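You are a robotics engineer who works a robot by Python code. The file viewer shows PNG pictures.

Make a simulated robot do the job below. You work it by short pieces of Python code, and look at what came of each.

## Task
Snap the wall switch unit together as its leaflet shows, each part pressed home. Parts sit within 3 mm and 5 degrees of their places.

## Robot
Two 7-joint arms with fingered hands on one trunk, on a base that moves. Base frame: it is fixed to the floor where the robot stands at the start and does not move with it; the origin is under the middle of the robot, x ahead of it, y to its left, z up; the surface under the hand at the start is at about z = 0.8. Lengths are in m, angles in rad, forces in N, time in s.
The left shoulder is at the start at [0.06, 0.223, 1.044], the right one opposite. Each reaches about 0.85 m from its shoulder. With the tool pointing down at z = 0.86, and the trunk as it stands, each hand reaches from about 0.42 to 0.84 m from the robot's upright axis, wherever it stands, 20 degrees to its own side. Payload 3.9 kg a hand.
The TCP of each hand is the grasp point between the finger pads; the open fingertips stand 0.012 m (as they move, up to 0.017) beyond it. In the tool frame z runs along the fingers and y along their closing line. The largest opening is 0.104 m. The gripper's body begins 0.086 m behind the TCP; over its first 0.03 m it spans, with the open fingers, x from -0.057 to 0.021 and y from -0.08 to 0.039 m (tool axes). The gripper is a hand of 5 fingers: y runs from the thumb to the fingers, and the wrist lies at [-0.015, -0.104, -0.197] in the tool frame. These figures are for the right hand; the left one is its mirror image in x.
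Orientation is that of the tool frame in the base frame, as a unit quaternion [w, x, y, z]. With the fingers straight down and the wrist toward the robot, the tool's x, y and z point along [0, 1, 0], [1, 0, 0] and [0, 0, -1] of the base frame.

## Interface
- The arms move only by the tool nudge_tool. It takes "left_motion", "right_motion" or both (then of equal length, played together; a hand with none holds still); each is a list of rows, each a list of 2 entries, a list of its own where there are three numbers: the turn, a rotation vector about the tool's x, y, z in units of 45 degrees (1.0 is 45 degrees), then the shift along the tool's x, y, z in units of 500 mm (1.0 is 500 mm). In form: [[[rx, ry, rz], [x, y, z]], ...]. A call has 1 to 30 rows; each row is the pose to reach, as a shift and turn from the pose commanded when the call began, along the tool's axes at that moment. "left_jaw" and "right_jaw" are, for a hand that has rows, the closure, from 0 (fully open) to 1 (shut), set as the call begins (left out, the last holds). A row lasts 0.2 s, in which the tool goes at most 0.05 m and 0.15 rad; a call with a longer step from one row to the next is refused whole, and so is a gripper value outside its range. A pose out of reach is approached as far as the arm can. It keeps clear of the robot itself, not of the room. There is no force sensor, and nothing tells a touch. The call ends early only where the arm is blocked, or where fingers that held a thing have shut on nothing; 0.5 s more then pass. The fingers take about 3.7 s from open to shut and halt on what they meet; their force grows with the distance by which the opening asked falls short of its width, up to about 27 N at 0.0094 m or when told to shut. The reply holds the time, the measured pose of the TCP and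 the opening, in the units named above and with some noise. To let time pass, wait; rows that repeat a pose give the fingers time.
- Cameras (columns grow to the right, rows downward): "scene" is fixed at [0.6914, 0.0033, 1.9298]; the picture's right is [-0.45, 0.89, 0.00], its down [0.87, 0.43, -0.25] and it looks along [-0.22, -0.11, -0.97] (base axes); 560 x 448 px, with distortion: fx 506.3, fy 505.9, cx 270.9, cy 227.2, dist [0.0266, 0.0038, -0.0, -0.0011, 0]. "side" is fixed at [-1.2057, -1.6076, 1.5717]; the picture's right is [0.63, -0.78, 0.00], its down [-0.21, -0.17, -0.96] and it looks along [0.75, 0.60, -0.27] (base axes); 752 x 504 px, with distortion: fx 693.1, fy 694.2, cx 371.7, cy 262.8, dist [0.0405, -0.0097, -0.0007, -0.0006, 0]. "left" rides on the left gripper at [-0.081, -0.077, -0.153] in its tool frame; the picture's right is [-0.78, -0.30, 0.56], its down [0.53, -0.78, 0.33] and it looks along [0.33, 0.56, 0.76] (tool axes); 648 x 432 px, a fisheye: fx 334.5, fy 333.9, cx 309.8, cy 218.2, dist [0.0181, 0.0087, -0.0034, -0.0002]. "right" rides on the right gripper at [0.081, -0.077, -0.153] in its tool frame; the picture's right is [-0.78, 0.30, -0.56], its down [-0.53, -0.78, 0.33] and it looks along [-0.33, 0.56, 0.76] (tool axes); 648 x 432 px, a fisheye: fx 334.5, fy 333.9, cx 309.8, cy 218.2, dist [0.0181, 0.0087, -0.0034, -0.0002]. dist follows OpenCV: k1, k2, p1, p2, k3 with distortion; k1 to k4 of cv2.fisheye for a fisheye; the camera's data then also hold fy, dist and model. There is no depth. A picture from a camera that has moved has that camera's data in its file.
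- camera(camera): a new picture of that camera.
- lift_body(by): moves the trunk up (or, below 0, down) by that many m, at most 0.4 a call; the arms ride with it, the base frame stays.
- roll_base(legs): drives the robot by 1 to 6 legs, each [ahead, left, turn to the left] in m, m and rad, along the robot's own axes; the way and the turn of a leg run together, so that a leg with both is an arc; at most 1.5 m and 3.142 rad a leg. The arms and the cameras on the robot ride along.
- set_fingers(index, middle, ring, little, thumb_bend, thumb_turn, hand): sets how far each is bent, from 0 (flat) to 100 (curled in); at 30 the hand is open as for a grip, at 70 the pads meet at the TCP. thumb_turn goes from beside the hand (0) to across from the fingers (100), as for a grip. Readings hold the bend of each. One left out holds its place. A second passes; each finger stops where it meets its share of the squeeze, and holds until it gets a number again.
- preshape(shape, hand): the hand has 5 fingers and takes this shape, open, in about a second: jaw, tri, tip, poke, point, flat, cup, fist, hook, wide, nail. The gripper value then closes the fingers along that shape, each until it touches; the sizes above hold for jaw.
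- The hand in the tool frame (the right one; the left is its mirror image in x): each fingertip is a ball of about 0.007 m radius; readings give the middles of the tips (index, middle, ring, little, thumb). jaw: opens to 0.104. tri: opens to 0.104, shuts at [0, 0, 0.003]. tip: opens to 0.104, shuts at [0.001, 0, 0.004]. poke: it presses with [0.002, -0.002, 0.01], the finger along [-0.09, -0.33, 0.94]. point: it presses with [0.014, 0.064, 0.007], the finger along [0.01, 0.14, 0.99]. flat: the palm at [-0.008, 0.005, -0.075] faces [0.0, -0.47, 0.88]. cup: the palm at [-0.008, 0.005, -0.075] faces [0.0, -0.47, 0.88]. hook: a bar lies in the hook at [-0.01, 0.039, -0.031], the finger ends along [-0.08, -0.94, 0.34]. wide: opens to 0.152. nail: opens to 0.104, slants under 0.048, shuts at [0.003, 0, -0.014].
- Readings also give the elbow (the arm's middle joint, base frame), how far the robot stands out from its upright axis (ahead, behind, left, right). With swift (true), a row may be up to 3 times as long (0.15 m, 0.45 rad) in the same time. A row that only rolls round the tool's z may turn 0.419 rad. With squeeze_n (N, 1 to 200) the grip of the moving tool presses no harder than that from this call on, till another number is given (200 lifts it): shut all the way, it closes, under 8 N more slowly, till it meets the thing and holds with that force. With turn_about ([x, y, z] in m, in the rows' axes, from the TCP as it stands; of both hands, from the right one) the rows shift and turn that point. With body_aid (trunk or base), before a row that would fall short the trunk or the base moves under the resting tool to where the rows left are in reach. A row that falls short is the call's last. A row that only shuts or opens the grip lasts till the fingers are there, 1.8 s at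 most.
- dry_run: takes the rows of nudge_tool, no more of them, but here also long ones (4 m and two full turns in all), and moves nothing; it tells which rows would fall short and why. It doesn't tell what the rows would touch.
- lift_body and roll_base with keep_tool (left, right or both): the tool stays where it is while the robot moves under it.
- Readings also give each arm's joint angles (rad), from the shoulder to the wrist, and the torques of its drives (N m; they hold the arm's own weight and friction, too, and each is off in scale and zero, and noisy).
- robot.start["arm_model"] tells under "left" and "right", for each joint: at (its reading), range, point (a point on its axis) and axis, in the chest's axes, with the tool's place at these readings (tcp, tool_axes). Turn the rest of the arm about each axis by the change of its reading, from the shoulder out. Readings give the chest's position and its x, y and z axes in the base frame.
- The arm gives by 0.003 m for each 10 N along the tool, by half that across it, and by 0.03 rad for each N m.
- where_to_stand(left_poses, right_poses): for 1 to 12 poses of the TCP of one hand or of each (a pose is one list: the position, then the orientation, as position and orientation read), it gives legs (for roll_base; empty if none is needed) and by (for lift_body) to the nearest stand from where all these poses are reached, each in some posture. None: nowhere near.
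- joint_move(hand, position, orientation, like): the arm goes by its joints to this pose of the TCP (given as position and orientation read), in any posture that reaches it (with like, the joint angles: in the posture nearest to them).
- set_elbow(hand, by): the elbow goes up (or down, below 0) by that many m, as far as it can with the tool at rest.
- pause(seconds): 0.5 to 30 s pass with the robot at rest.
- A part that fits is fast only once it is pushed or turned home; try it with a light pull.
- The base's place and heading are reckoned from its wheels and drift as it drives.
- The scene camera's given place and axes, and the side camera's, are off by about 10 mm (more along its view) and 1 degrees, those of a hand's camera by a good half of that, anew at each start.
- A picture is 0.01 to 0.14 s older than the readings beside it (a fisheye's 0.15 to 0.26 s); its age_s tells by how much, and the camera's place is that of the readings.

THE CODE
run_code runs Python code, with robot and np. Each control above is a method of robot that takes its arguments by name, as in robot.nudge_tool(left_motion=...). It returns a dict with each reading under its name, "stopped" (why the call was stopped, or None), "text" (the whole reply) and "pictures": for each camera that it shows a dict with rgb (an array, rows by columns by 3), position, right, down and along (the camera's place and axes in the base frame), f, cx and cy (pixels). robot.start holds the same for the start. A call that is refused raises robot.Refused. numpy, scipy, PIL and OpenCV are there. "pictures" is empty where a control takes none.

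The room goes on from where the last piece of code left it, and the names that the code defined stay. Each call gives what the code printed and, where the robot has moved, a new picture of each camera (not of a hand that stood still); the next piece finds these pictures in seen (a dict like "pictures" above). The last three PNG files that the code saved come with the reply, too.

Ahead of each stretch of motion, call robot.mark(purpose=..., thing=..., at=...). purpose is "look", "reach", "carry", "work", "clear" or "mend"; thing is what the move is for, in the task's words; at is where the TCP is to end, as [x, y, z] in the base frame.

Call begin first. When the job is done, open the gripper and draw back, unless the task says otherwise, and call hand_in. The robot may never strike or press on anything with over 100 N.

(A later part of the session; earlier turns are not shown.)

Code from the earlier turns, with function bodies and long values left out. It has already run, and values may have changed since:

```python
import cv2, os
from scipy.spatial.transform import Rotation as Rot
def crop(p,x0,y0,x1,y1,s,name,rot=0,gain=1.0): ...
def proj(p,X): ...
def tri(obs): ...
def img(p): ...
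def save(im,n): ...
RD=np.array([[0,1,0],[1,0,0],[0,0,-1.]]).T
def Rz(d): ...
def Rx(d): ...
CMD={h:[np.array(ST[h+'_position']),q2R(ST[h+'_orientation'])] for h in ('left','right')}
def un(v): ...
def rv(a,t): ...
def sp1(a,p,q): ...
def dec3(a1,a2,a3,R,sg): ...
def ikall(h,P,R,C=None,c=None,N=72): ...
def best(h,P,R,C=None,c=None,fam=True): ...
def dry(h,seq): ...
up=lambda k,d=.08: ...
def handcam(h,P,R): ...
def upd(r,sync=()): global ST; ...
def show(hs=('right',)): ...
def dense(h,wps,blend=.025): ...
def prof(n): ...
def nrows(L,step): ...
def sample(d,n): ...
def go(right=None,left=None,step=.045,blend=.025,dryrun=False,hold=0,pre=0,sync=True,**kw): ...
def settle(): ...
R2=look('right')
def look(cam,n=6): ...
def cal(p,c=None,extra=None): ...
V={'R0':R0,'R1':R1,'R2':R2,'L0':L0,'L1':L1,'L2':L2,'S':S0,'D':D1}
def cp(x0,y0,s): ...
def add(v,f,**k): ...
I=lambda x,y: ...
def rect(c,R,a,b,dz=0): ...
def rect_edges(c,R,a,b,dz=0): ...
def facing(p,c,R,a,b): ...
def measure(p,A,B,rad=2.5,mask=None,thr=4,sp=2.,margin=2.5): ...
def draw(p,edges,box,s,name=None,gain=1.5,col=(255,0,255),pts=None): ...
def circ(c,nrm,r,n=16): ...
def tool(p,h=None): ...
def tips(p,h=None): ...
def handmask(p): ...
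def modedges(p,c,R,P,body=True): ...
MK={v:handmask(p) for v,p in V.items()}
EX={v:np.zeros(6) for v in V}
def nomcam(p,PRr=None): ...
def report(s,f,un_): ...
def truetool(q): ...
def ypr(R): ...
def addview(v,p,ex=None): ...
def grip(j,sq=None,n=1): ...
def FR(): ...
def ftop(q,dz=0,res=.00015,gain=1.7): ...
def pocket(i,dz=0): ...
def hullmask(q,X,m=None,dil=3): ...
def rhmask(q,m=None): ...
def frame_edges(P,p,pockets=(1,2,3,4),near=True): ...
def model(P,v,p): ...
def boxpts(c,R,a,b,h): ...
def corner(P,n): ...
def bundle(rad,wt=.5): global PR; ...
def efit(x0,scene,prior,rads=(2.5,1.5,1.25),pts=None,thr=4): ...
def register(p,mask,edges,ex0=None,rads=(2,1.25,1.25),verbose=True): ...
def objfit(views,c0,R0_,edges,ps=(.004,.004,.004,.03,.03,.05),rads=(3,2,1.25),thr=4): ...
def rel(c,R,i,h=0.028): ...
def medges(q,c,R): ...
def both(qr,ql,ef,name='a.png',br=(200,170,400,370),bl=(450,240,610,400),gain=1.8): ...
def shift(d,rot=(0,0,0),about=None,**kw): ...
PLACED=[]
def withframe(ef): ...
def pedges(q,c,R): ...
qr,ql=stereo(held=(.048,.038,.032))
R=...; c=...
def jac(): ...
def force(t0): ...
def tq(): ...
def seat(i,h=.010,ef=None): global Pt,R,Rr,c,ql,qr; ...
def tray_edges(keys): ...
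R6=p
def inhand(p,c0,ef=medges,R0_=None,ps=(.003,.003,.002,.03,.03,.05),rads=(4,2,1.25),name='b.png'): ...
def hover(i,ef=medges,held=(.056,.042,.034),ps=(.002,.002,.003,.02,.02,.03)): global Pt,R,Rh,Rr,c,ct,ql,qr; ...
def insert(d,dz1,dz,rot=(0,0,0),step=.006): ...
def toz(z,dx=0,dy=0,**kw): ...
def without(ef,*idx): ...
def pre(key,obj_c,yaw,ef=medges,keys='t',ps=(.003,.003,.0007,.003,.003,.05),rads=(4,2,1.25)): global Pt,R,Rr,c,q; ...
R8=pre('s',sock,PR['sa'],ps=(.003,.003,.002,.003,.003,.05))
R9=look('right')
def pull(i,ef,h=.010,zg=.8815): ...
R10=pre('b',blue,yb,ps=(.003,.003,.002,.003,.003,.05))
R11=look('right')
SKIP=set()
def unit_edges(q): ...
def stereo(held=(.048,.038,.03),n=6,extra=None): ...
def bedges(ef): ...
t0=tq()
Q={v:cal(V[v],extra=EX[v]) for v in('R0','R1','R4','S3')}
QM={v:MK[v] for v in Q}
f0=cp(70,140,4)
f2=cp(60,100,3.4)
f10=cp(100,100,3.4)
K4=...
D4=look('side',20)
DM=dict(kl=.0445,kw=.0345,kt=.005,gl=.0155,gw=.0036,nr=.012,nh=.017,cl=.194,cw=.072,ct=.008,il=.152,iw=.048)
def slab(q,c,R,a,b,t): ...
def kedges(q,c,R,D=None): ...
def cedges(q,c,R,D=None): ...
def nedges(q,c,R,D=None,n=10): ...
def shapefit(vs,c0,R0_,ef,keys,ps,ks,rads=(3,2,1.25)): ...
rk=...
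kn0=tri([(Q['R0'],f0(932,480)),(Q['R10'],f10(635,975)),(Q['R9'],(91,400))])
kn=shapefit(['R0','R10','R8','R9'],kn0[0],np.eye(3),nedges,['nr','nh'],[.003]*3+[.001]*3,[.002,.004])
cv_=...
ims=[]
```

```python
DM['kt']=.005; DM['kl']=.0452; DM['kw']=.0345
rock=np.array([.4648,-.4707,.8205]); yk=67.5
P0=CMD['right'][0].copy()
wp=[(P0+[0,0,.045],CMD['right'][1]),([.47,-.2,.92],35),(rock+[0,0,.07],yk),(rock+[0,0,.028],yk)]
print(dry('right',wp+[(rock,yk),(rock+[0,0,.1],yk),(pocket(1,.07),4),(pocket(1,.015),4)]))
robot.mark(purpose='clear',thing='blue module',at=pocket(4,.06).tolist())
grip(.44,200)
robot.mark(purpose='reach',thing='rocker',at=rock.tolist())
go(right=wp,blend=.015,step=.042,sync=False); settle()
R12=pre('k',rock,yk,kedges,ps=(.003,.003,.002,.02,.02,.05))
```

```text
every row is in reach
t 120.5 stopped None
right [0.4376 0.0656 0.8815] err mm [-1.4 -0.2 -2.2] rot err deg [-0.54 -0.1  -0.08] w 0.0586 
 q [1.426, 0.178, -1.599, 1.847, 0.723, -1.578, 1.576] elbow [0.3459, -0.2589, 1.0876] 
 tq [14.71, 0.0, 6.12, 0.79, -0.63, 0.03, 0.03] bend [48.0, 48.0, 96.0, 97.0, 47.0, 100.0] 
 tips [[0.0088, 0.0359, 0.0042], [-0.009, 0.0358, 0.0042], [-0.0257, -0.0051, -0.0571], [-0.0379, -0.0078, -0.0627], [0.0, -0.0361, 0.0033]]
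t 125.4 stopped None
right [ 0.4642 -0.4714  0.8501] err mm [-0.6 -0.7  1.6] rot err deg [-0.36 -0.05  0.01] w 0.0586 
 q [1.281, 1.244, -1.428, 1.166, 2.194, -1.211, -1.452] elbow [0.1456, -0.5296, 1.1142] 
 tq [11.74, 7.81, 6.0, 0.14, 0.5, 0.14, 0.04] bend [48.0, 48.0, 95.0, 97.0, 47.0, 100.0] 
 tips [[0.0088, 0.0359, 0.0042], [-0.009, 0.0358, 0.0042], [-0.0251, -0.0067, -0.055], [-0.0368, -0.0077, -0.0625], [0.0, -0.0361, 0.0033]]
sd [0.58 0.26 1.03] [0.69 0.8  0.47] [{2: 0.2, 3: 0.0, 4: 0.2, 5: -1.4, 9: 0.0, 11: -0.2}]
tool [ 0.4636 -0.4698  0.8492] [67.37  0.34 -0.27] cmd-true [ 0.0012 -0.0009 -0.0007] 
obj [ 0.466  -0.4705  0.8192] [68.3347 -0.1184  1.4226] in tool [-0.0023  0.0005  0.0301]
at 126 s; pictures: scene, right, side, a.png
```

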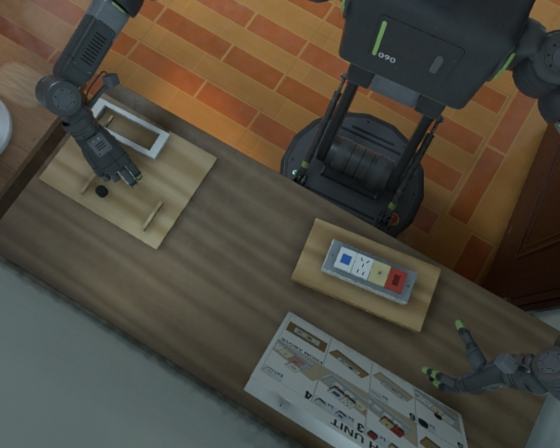

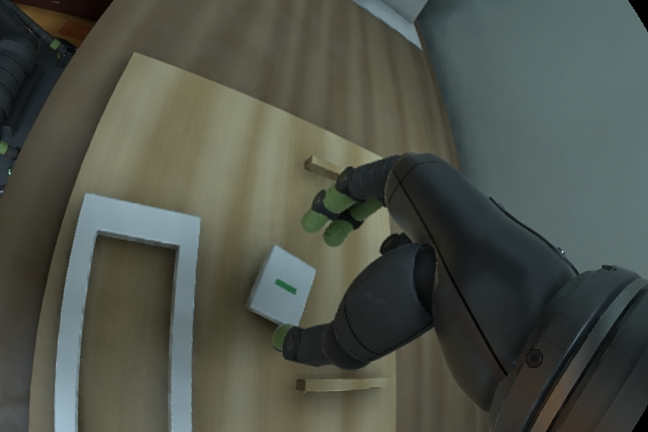

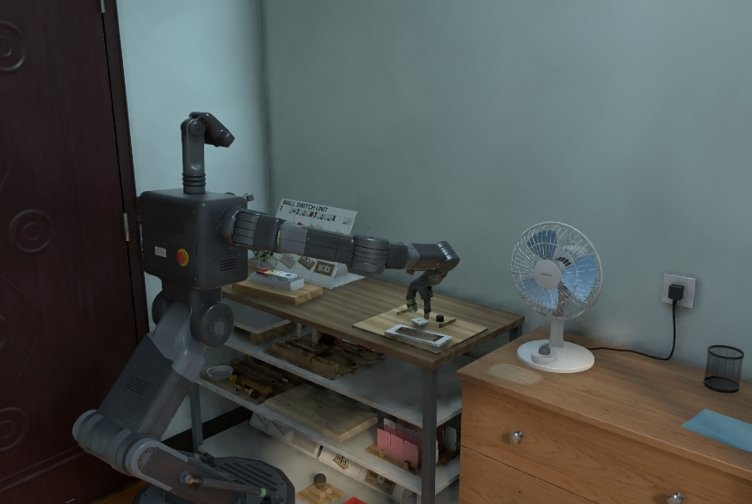

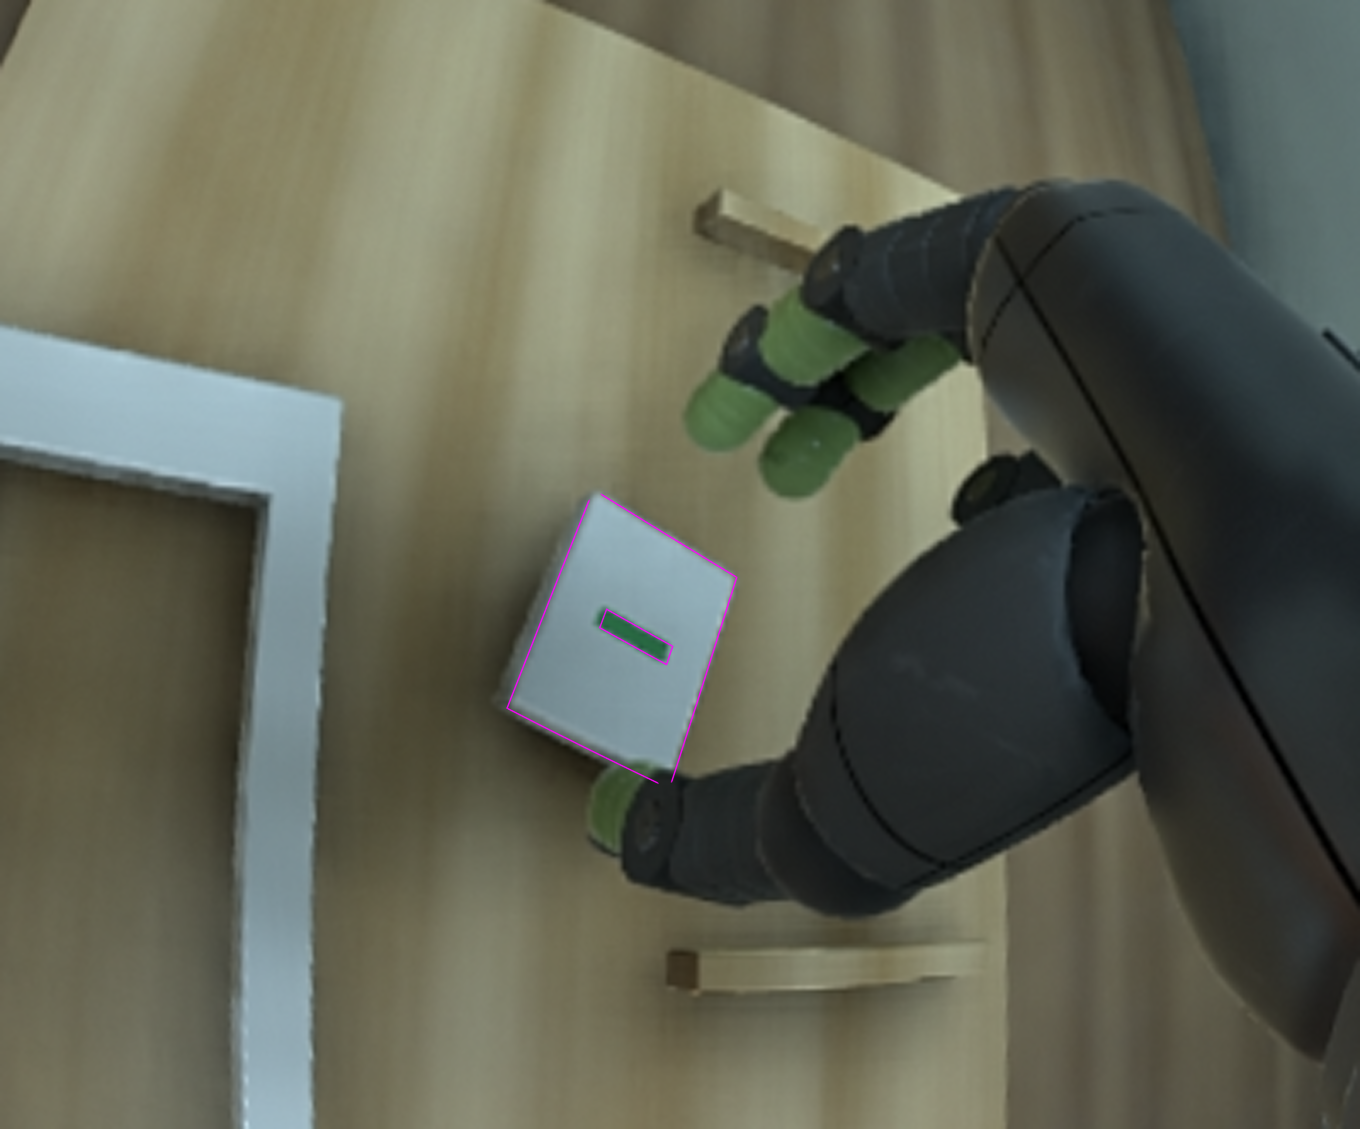

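```python
def tray_cover(q):
    E,U=tray_edges('t')(q); e,u=cedges(q,*cv_); return E+e,U+u
QM['R12']=handmask(R12); Q['R12']=register(R12,QM['R12'],tray_cover,rads=(3,2,1.25))
def ktop(q,c,R,D=None):
    D=D or DM; fc=facing(q,c,R,D['kl'],D['kw'])
    return rect_edges(c,R,D['kl'],D['kw'],-.0003)+rect_edges(c,R,D['gw'],D['gl'],.0002)+rect_edges(c,R,D['gw']*1.8,D['gl'],.0002),[f<0.03 for f in fc]+[False,True]*2+[True,False]*2
rk=shapefit(['R0','R1','R4','R10','R11','R12'],rock,Rz(67.5),ktop,['kl','kw','gl','gw'],[.003]*3+[.01,.01,.05],[.002]*4,rads=(2.5,1.5,1.25))
q=Q['R12'];Pt,Rr=truetool(q); print(Pt,CMD['right'][0]-Pt,Rr.T@(rk[0]-Pt))
E=rect_edges(*rk,DM['kl'],DM['kw'])+[(a,b,(0,255,255)) for a,b in rect_edges(*rk,DM['kl'],DM['kw'],-.006)[:2]]
save(np.hstack([draw(q,E,(230,230,330,340),8,gain=1.4),draw(q,[],(230,230,330,340),8,gain=1.6)]),'a.png')
```

```text
right ex [ 0.0007  0.0001 -0.0006 -0.0007  0.0001  0.0017] n 9 bad {}
[ 0.4645 -0.4707  0.8215] [67.3461  0.2059  0.1258] {'kl': np.float64(45.44), 'kw': np.float64(35.29), 'gl': np.float64(15.95), 'gw': np.float64(3.98)} sd [0.34 0.23 0.82 6.78 8.33 3.46 0.22 0.25 0.11 0.07]
[('R0', {}, 4), ('R1', {}, 6), ('R4', {}, 6), ('R10', {}, 7), ('R11', {}, 7), ('R12', {}, 6)]
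[ 0.4639 -0.4702  0.85  ] [ 0.0009 -0.0005 -0.0015] [-0.0006  0.      0.0285]
at 126 s; pictures: a.png
```

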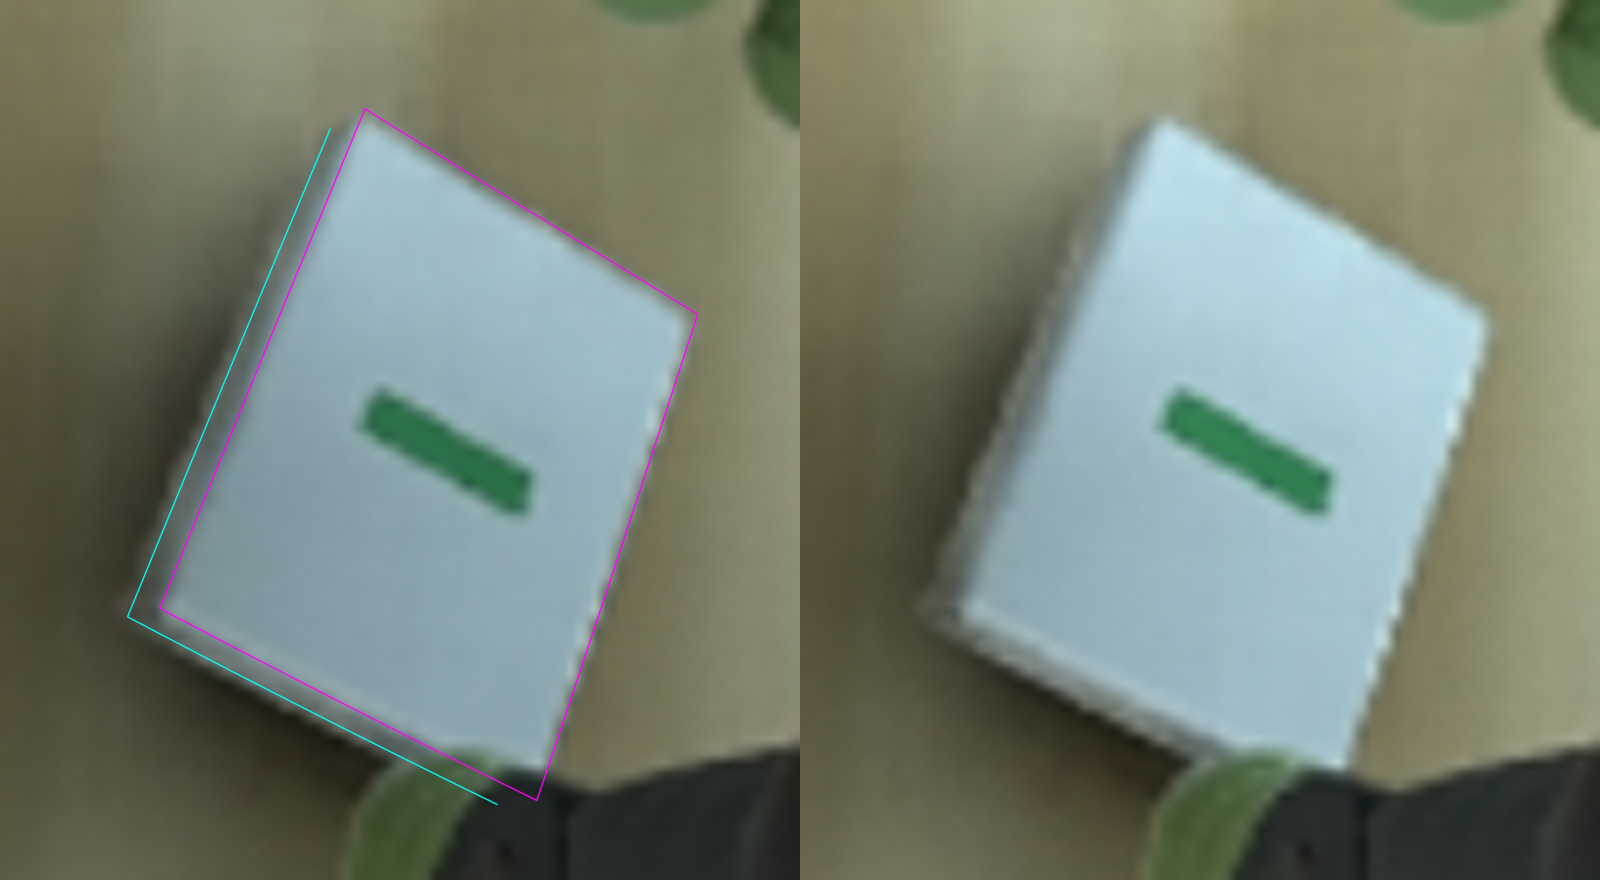

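```python
DM['kt']=.0062
OFF=CMD['right'][0]-Pt
go(right=[(rk[0]+OFF+[0,0,.002],67.5)],step=.011,sync=False,right_jaw=.47)
grip(1,10)
R13=look('right')
ct,Rh=inhand(R13,[0,-.001,.0025],ktop,rads=(3,2,1.25))
```

```text
t 127.0 stopped None
right [ 0.4652 -0.4724  0.8228] err mm [-0.2 -1.3  0.8] rot err deg [-0.25 -0.07  0.01] w 0.0561 
 q [1.222, 1.215, -1.424, 1.121, 2.215, -1.178, -1.504] elbow [0.1511, -0.5241, 1.1046] 
 tq [11.11, 7.79, 5.9, -0.31, 0.54, 0.13, 0.01] bend [49.0, 49.0, 95.0, 97.0, 48.0, 100.0] 
 tips [[0.0082, 0.0339, 0.0034], [-0.0084, 0.0352, 0.004], [-0.0251, -0.0067, -0.055], [-0.0368, -0.0077, -0.0625], [0.0, -0.0357, 0.0026]]
t 128.6 stopped None
right [ 0.4651 -0.4726  0.8229] err mm [-0.3 -1.5  0.9] rot err deg [-0.36 -0.05  0.01] w 0.0412 
 q [1.223, 1.215, -1.424, 1.121, 2.213, -1.176, -1.504] elbow [0.1511, -0.5241, 1.1046] 
 tq [11.28, 8.14, 5.72, -0.07, 0.52, 0.05, 0.03] bend [55.0, 55.0, 99.0, 100.0, 55.0, 100.0] 
 tips [[0.0086, 0.026, 0.0041], [-0.009, 0.0266, 0.0024], [-0.0261, -0.0071, -0.0607], [-0.0363, -0.0076, -0.0669], [0.0003, -0.0302, 0.0023]]
sd [0.99 0.37 1.45] [1.3  0.95 0.86] [{2: 0.1, 5: -0.1, 7: -0.1, 8: -0.2, 10: -0.1}]
in tool [-0.0005 -0.0006  0.0013] rot [ 0.63  0.04 -0.17]
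at 129 s; pictures: scene, right, side, b.png
```

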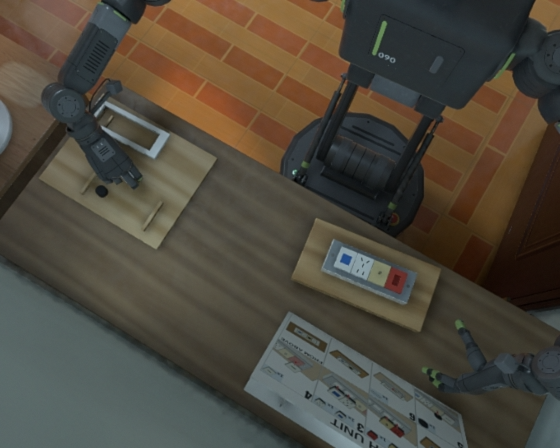

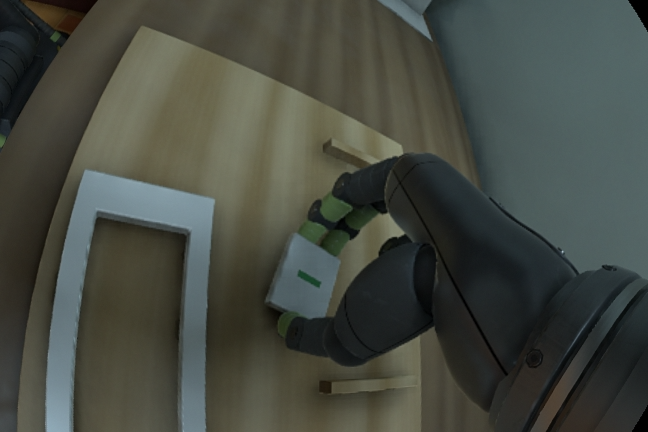

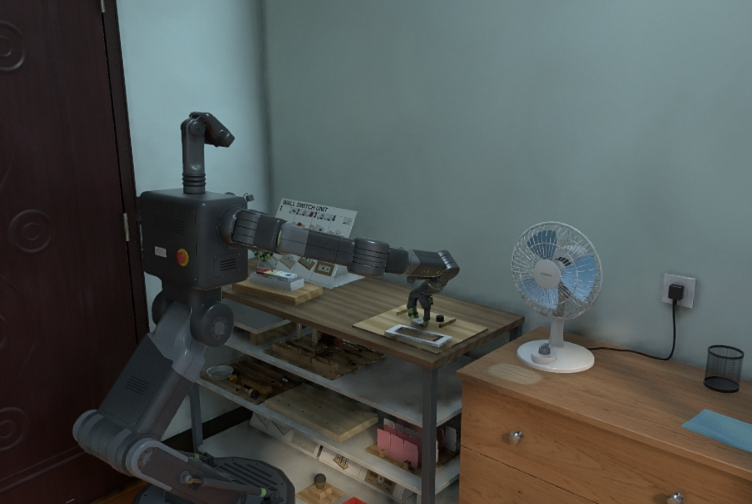

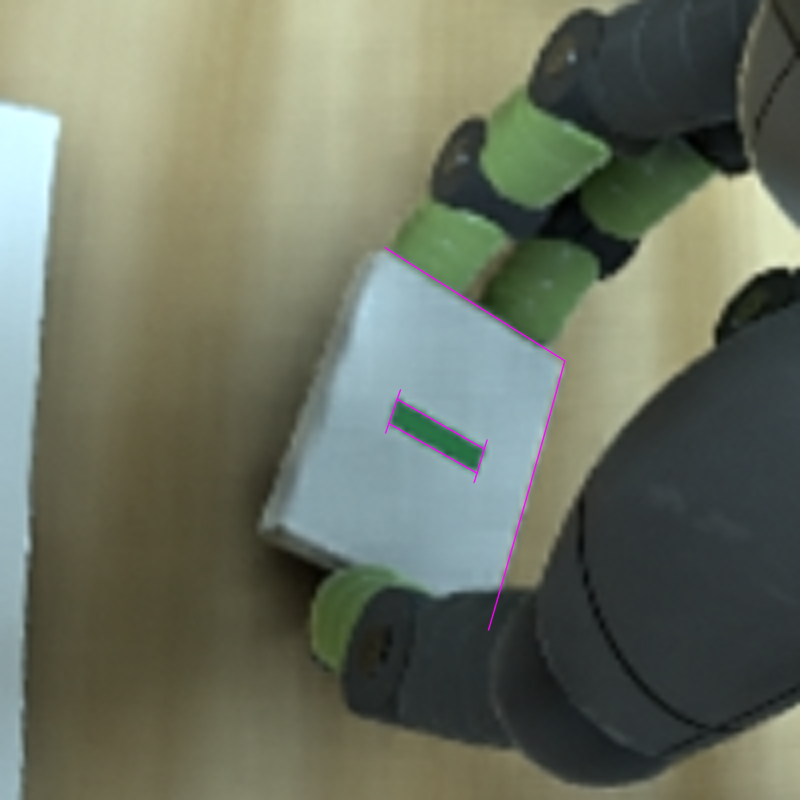

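```python
robot.mark(purpose='carry',thing='rocker',at=pocket(1,.02).tolist())
P0=CMD['right'][0].copy(); RP=Rz(3.7)@Rx(.4)@RD
hov=pocket(1,.032)+np.array([.0008,-.0012,.003])-RP@ct
wp=[(P0+[0,0,.075],67.5),([.49,-.18,.93],35),(hov+[0,-.015,.028],RP),(hov,RP)]
go(right=wp,blend=.012,step=.04,sync=False); settle()
def kall(q,c,R):
    E,U=ktop(q,c,R); fc=facing(q,c,R,DM['kl'],DM['kw'])
    return E+rect_edges(c,R,DM['kl'],DM['kw'],-DM['kt']),U+[f>.15 for f in fc]
hover(1,ktop,held=(.05,.04,.02))
save(np.hstack([draw(qr,[],(200,200,370,360),5,gain=2),draw(ql,[],(450,250,610,410),5,gain=2)]),'b.png')
```

```text
t 134.1 stopped None
right [0.4275 0.1792 0.8989] err mm [-1.3 -1.1 -3.2] rot err deg [-0.47 -0.27  0.43] w 0.0408 
 q [1.485, -0.169, -1.611, 1.532, 0.782, -1.592, 1.635] elbow [0.3431, -0.1458, 1.1073] 
 tq [14.18, -0.32, 6.17, 0.55, -0.65, 0.06, 0.05] bend [55.0, 55.0, 100.0, 100.0, 55.0, 100.0] 
 tips [[0.0086, 0.026, 0.0041], [-0.009, 0.0266, 0.0024], [-0.025, -0.0038, -0.0661], [-0.0366, -0.0057, -0.0702], [0.0003, -0.0302, 0.0023]]
right ex [-0.0003  0.0002  0.0006  0.0011  0.0005 -0.0017] n 12 bad {4: -0.5}
left ex [-0.0003  0.0004  0.0005 -0.0003 -0.0022 -0.0015] n 9 bad {2: -0.9}
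[0.4268 0.1805 0.8986] [ 4.25 -0.23 -0.1 ] cmd-true [ 0.0021 -0.0003  0.0034]
sd [0.07 0.1  0.13] [0.5  0.87 0.67] [{2: -0.3, 5: -0.0, 7: -0.2, 8: -0.0, 10: -0.2}, {1: -1.3, 2: 0.6, 5: 0.1, 7: 0.2, 8: -0.6, 10: 0.5}]
top rel pocket mm [-1.42 -0.92 31.24] bottom [-1.36 -1.06  3.24] rot [-0.3  -0.11  0.67]
in tool [-0.0005 -0.0007  0.0017]
at 135 s; pictures: scene, right, side, a.png, b.png
```

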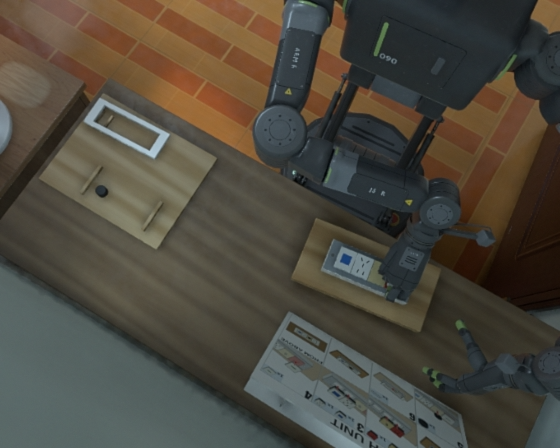

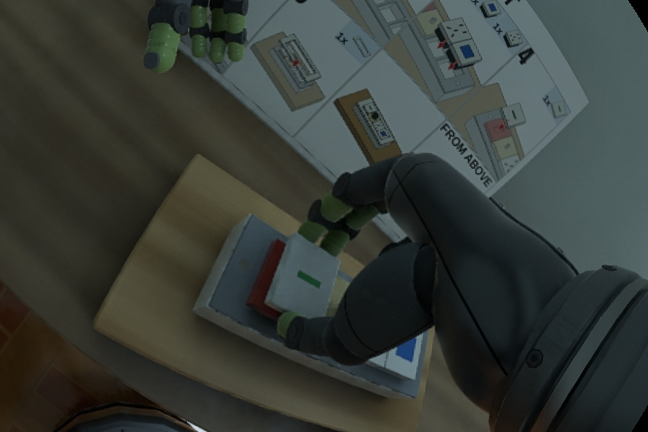

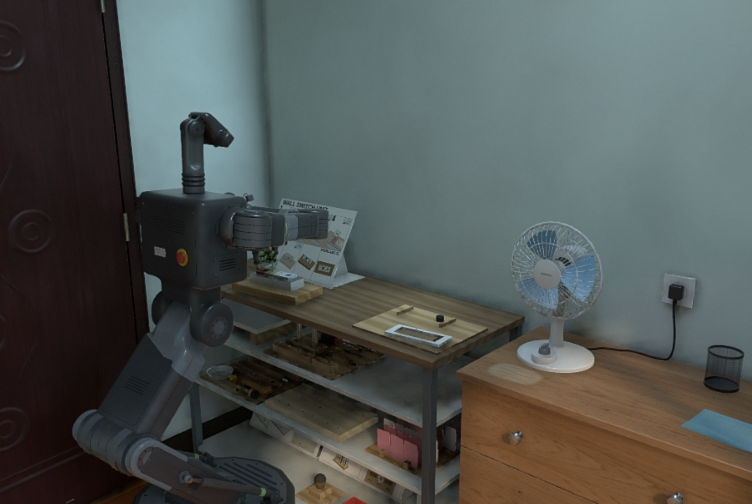

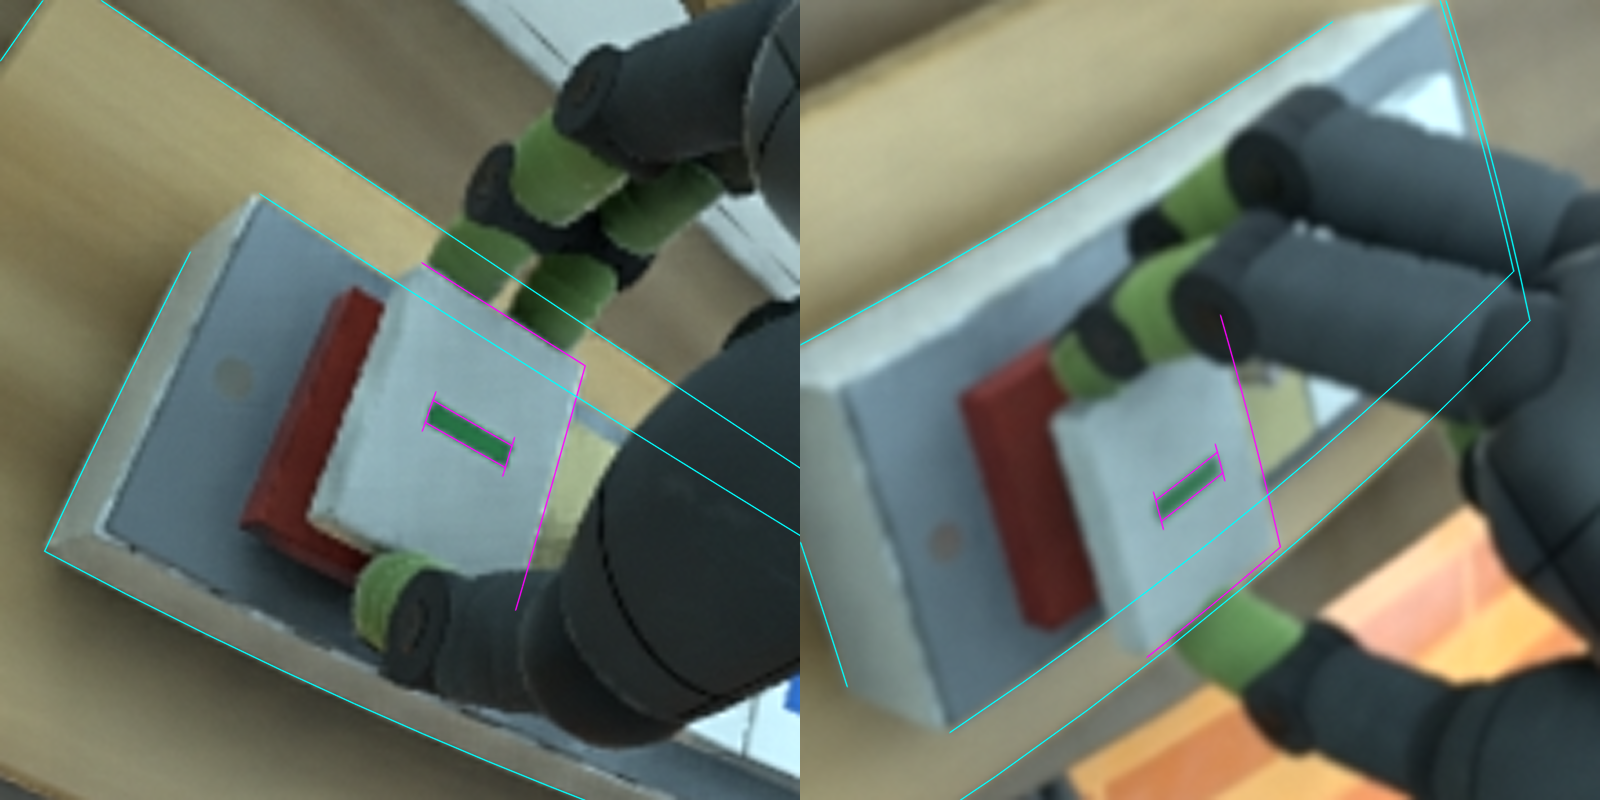

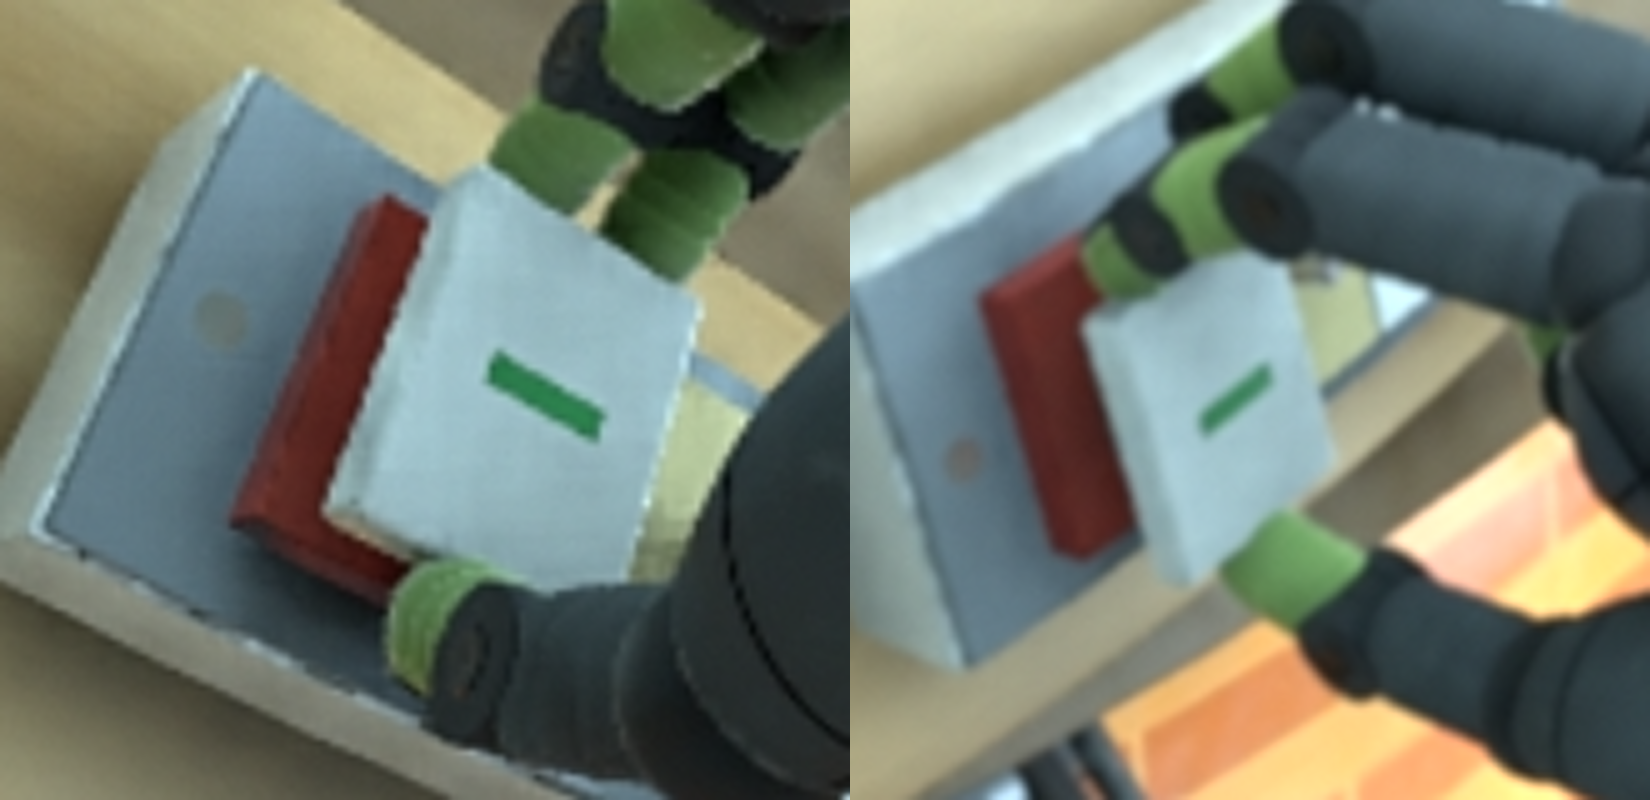

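```python
def kall(q,c,R,D=None):
    D=D or DM; E,U=ktop(q,c,R,D); fc=facing(q,c,R,D['kl'],D['kw'])
    return E+rect_edges(c,R,D['kl'],D['kw'],-D['kt']),U+[f>.15 for f in fc]
Q['a'],Q['b']=qr,ql; QM['a']=handmask(qr); QM['b']=rhmask(ql)
c,R=shapefit(['a','b'],c,R,kall,['kl','kw','kt'],[.003]*3+[.02]*3,[.001]*3); rel(c,R,1,.014)
hover(1,kall,held=(.05,.04,.02))
```

```text
[0.426  0.1804 0.8972] [ 3.9139  1.6901 -0.1974] {'kl': np.float64(46.34), 'kw': np.float64(35.72), 'kt': np.float64(7.27)} sd [0.39 0.52 0.65 8.33 9.32 6.11 0.35 0.29 0.33]
[('a', {}, 7), ('b', {}, 7)]
top rel pocket mm [-1.52 -0.44 31.51] bottom [-1.93 -0.49 17.51] rot [-0.19  1.69 -0.2 ]
right ex [-0.0003  0.0002  0.0006  0.0012  0.0004 -0.0016] n 12 bad {4: -0.5}
left ex [-0.0003  0.0004  0.0005 -0.0004 -0.0021 -0.0015] n 9 bad {2: -0.8}
[0.4267 0.1805 0.8986] [ 4.25 -0.23 -0.1 ] cmd-true [ 0.0021 -0.0003  0.0034]
sd [0.07 0.09 0.12] [0.45 0.59 0.34] [{2: -0.2, 5: -0.1, 7: -0.2, 8: 0.2, 10: -0.3, 12: 0.1, 13: 0.1}, {1: -0.5, 2: 0.7, 5: 0.1, 7: 0.2, 8: -0.5, 10: 0.4, 12: -0.7}]
top rel pocket mm [-1.45 -0.8  31.28] bottom [-2.34 -0.98  3.29] rot [-0.38  1.82 -0.27]
in tool [-0.0004 -0.0007  0.0016]
at 135 s; pictures: a.png
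```

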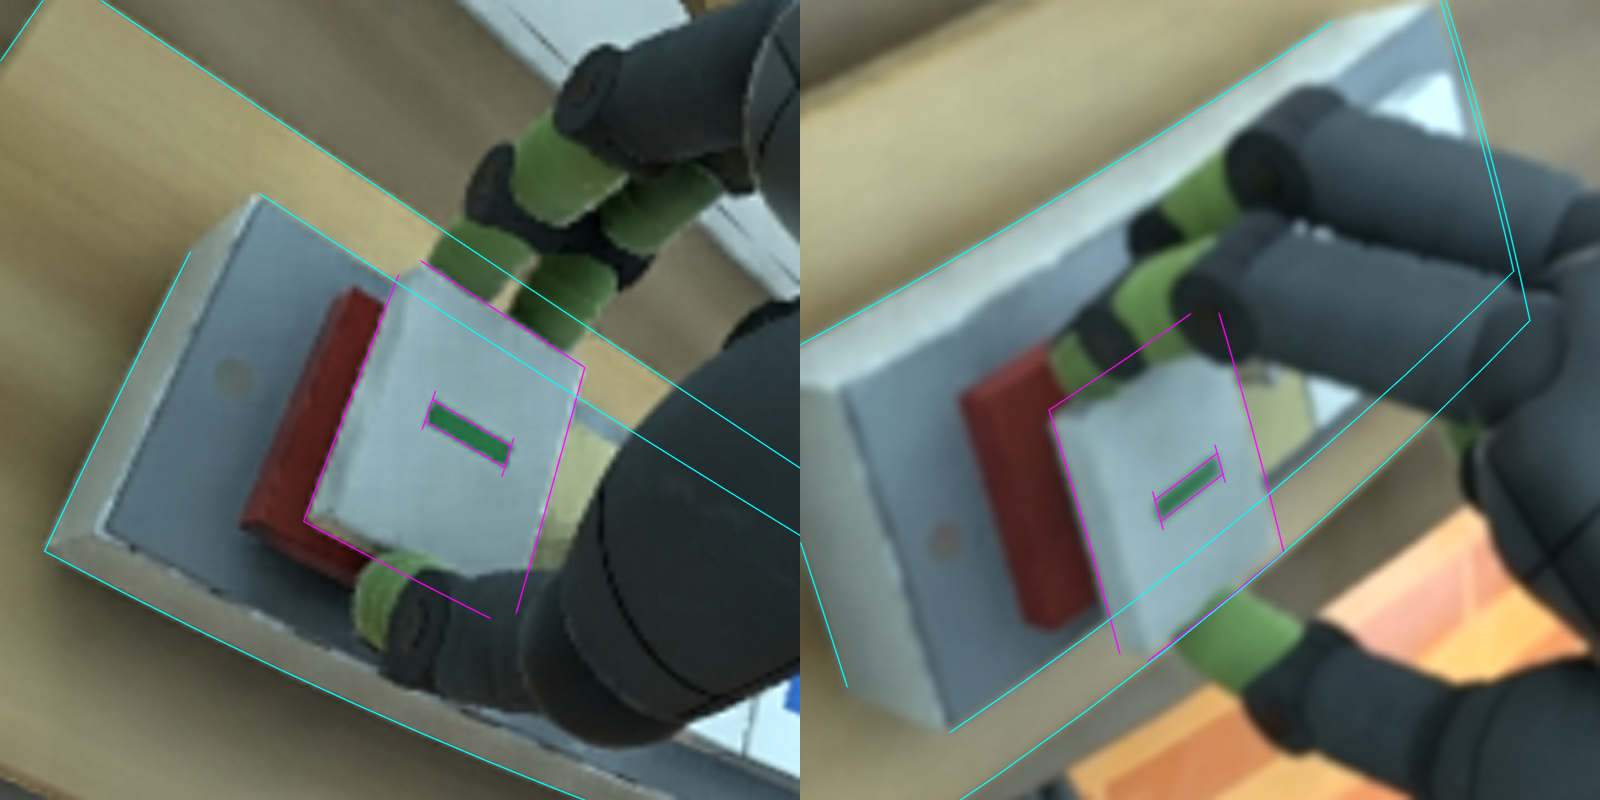

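```python
t0=tq()
insert([1.5,.65],-3,-13,[.2,-1.3,.1],step=.004); settle(); print(force(t0))
SKIP.add(1)
hover(1,kall,held=(.05,.04,.02))
```

```text
t 136.4 stopped None
right [0.4268 0.18   0.886 ] err mm [-3.5 -1.  -3.1] rot err deg [-0.42  0.21  0.08] w 0.0403 
 q [1.422, -0.171, -1.602, 1.525, 0.705, -1.599, 1.625] elbow [0.3387, -0.1467, 1.0898] 
 tq [14.42, -1.87, 6.31, 0.56, -0.57, 0.14, 0.05] bend [55.0, 55.0, 100.0, 100.0, 54.0, 100.0] 
 tips [[0.0097, 0.0265, 0.0042], [-0.0098, 0.0274, 0.0045], [-0.025, -0.0038, -0.0661], [-0.0366, -0.0057, -0.0702], [0.0003, -0.0302, 0.0023]]
[-0.4  1.5  0. ]
right ex [-0.0001 -0.001  -0.0012  0.0014 -0.0013 -0.0003] n 13 bad {}
left ex [-0.0002  0.0002  0.0002 -0.0008 -0.0027 -0.002 ] n 7 bad {}
[0.428  0.1813 0.8862] [ 3.99 -1.11  0.27] cmd-true [ 0.0023 -0.0003  0.0028]
sd [0.07 0.1  0.13] [0.44 0.62 0.36] [{2: -0.2, 5: -0.1, 7: -0.0, 8: 0.3, 10: -0.4, 12: -0.0, 13: 0.2}, {1: 0.6, 2: 0.2, 5: -0.2, 7: 0.3, 8: -0.4, 10: 0.1, 12: -0.6}]
top rel pocket mm [-0.02  0.02 18.78] bottom [ 0.45  0.31 -9.22] rot [ 0.59 -0.97 -0.1 ]
in tool [-0.0003 -0.0006  0.0017]
at 137 s; pictures: scene, right, side, a.png
```

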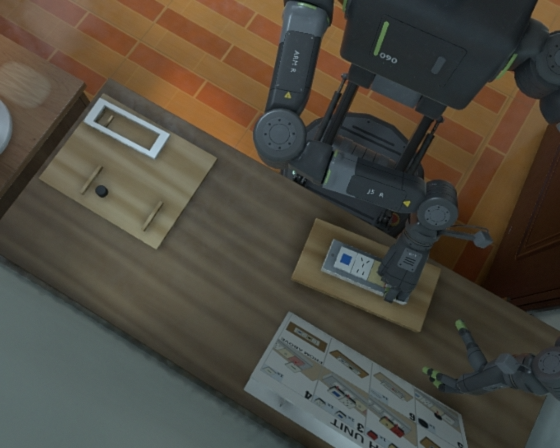

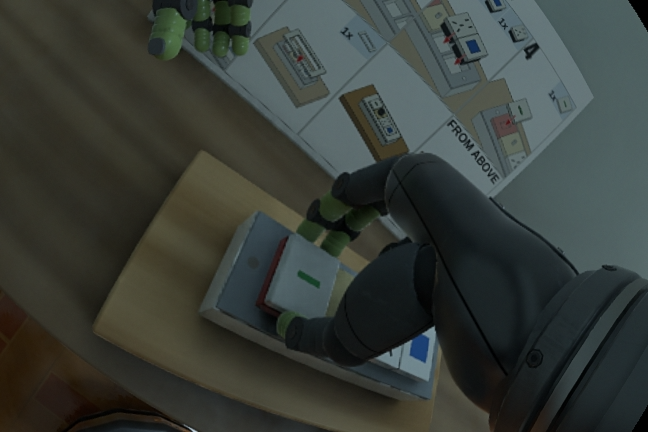

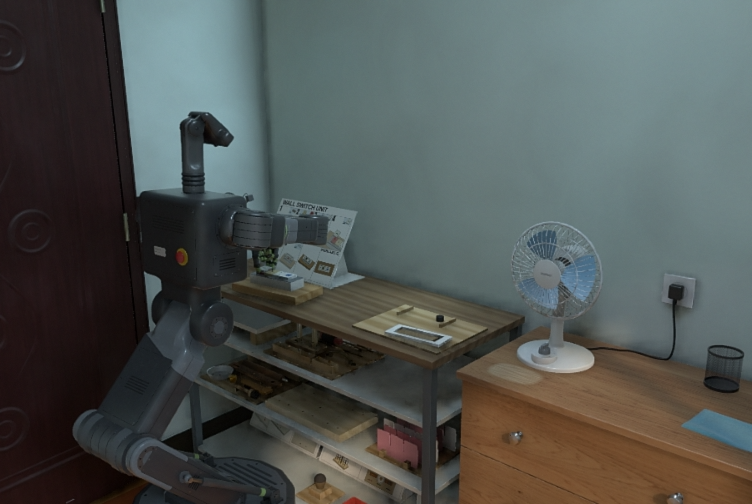

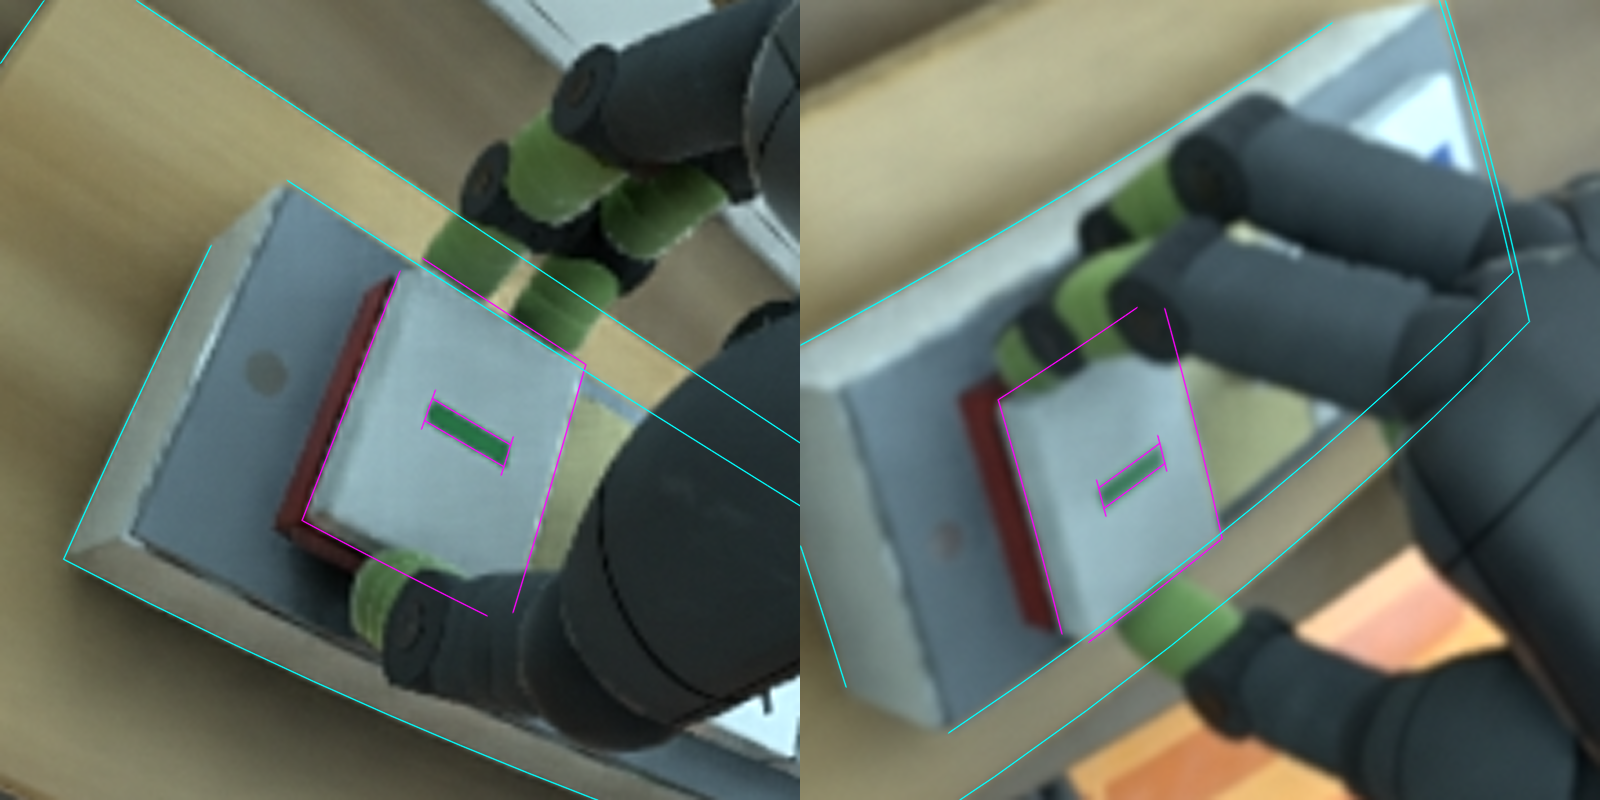

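```python
robot.mark(purpose='work',thing='rocker',at=pocket(1,.018).tolist())
t0=tq()
shift([0,0,-8.5],[0,.5,0],step=.003); settle(); print(force(t0))
hover(1,kall,held=(.05,.04,.02))
```

```text
t 138.1 stopped None
right [0.4291 0.1796 0.8831] err mm [-1.2 -1.4  2.5] rot err deg [-0.13 -0.52  0.  ] w 0.0405 
 q [1.414, -0.171, -1.606, 1.515, 0.695, -1.59, 1.623] elbow [0.3386, -0.1492, 1.0834] 
 tq [9.85, -0.63, 3.12, 0.13, 0.01, 0.39, -0.03] bend [55.0, 56.0, 100.0, 100.0, 52.0, 100.0] 
 tips [[0.0087, 0.0261, 0.0042], [-0.0091, 0.0265, 0.0044], [-0.025, -0.0038, -0.0661], [-0.0366, -0.0057, -0.0702], [0.0007, -0.0302, 0.0023]]
[  2.1   1.4 -10.8]
right ex [-0.001  -0.0002 -0.0002  0.0014 -0.0021 -0.0006] n 11 bad {3: 0.5}
left ex [-0.0004  0.0001 -0.0006 -0.0018 -0.0003 -0.0017] n 7 bad {}
[0.4292 0.1809 0.8825] [ 3.93 -1.24  0.42] cmd-true [ 0.0011  0.0001 -0.0019]
sd [0.07 0.09 0.13] [0.45 0.51 0.34] [{2: -0.2, 5: 0.0, 7: 0.0, 8: -0.0, 10: -0.4, 12: 0.2, 13: 0.4}, {1: 0.2, 2: 0.3, 5: -0.2, 7: 0.2, 8: -0.8, 10: 0.3, 12: -0.9}]
top rel pocket mm [ 0.31 -0.65 17.33] bottom [  1.17  -0.24 -10.66] rot [ 0.83 -1.76  0.1 ]
in tool [-0.0005 -0.0014 -0.0006]
at 139 s; pictures: scene, right, side, a.png
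```

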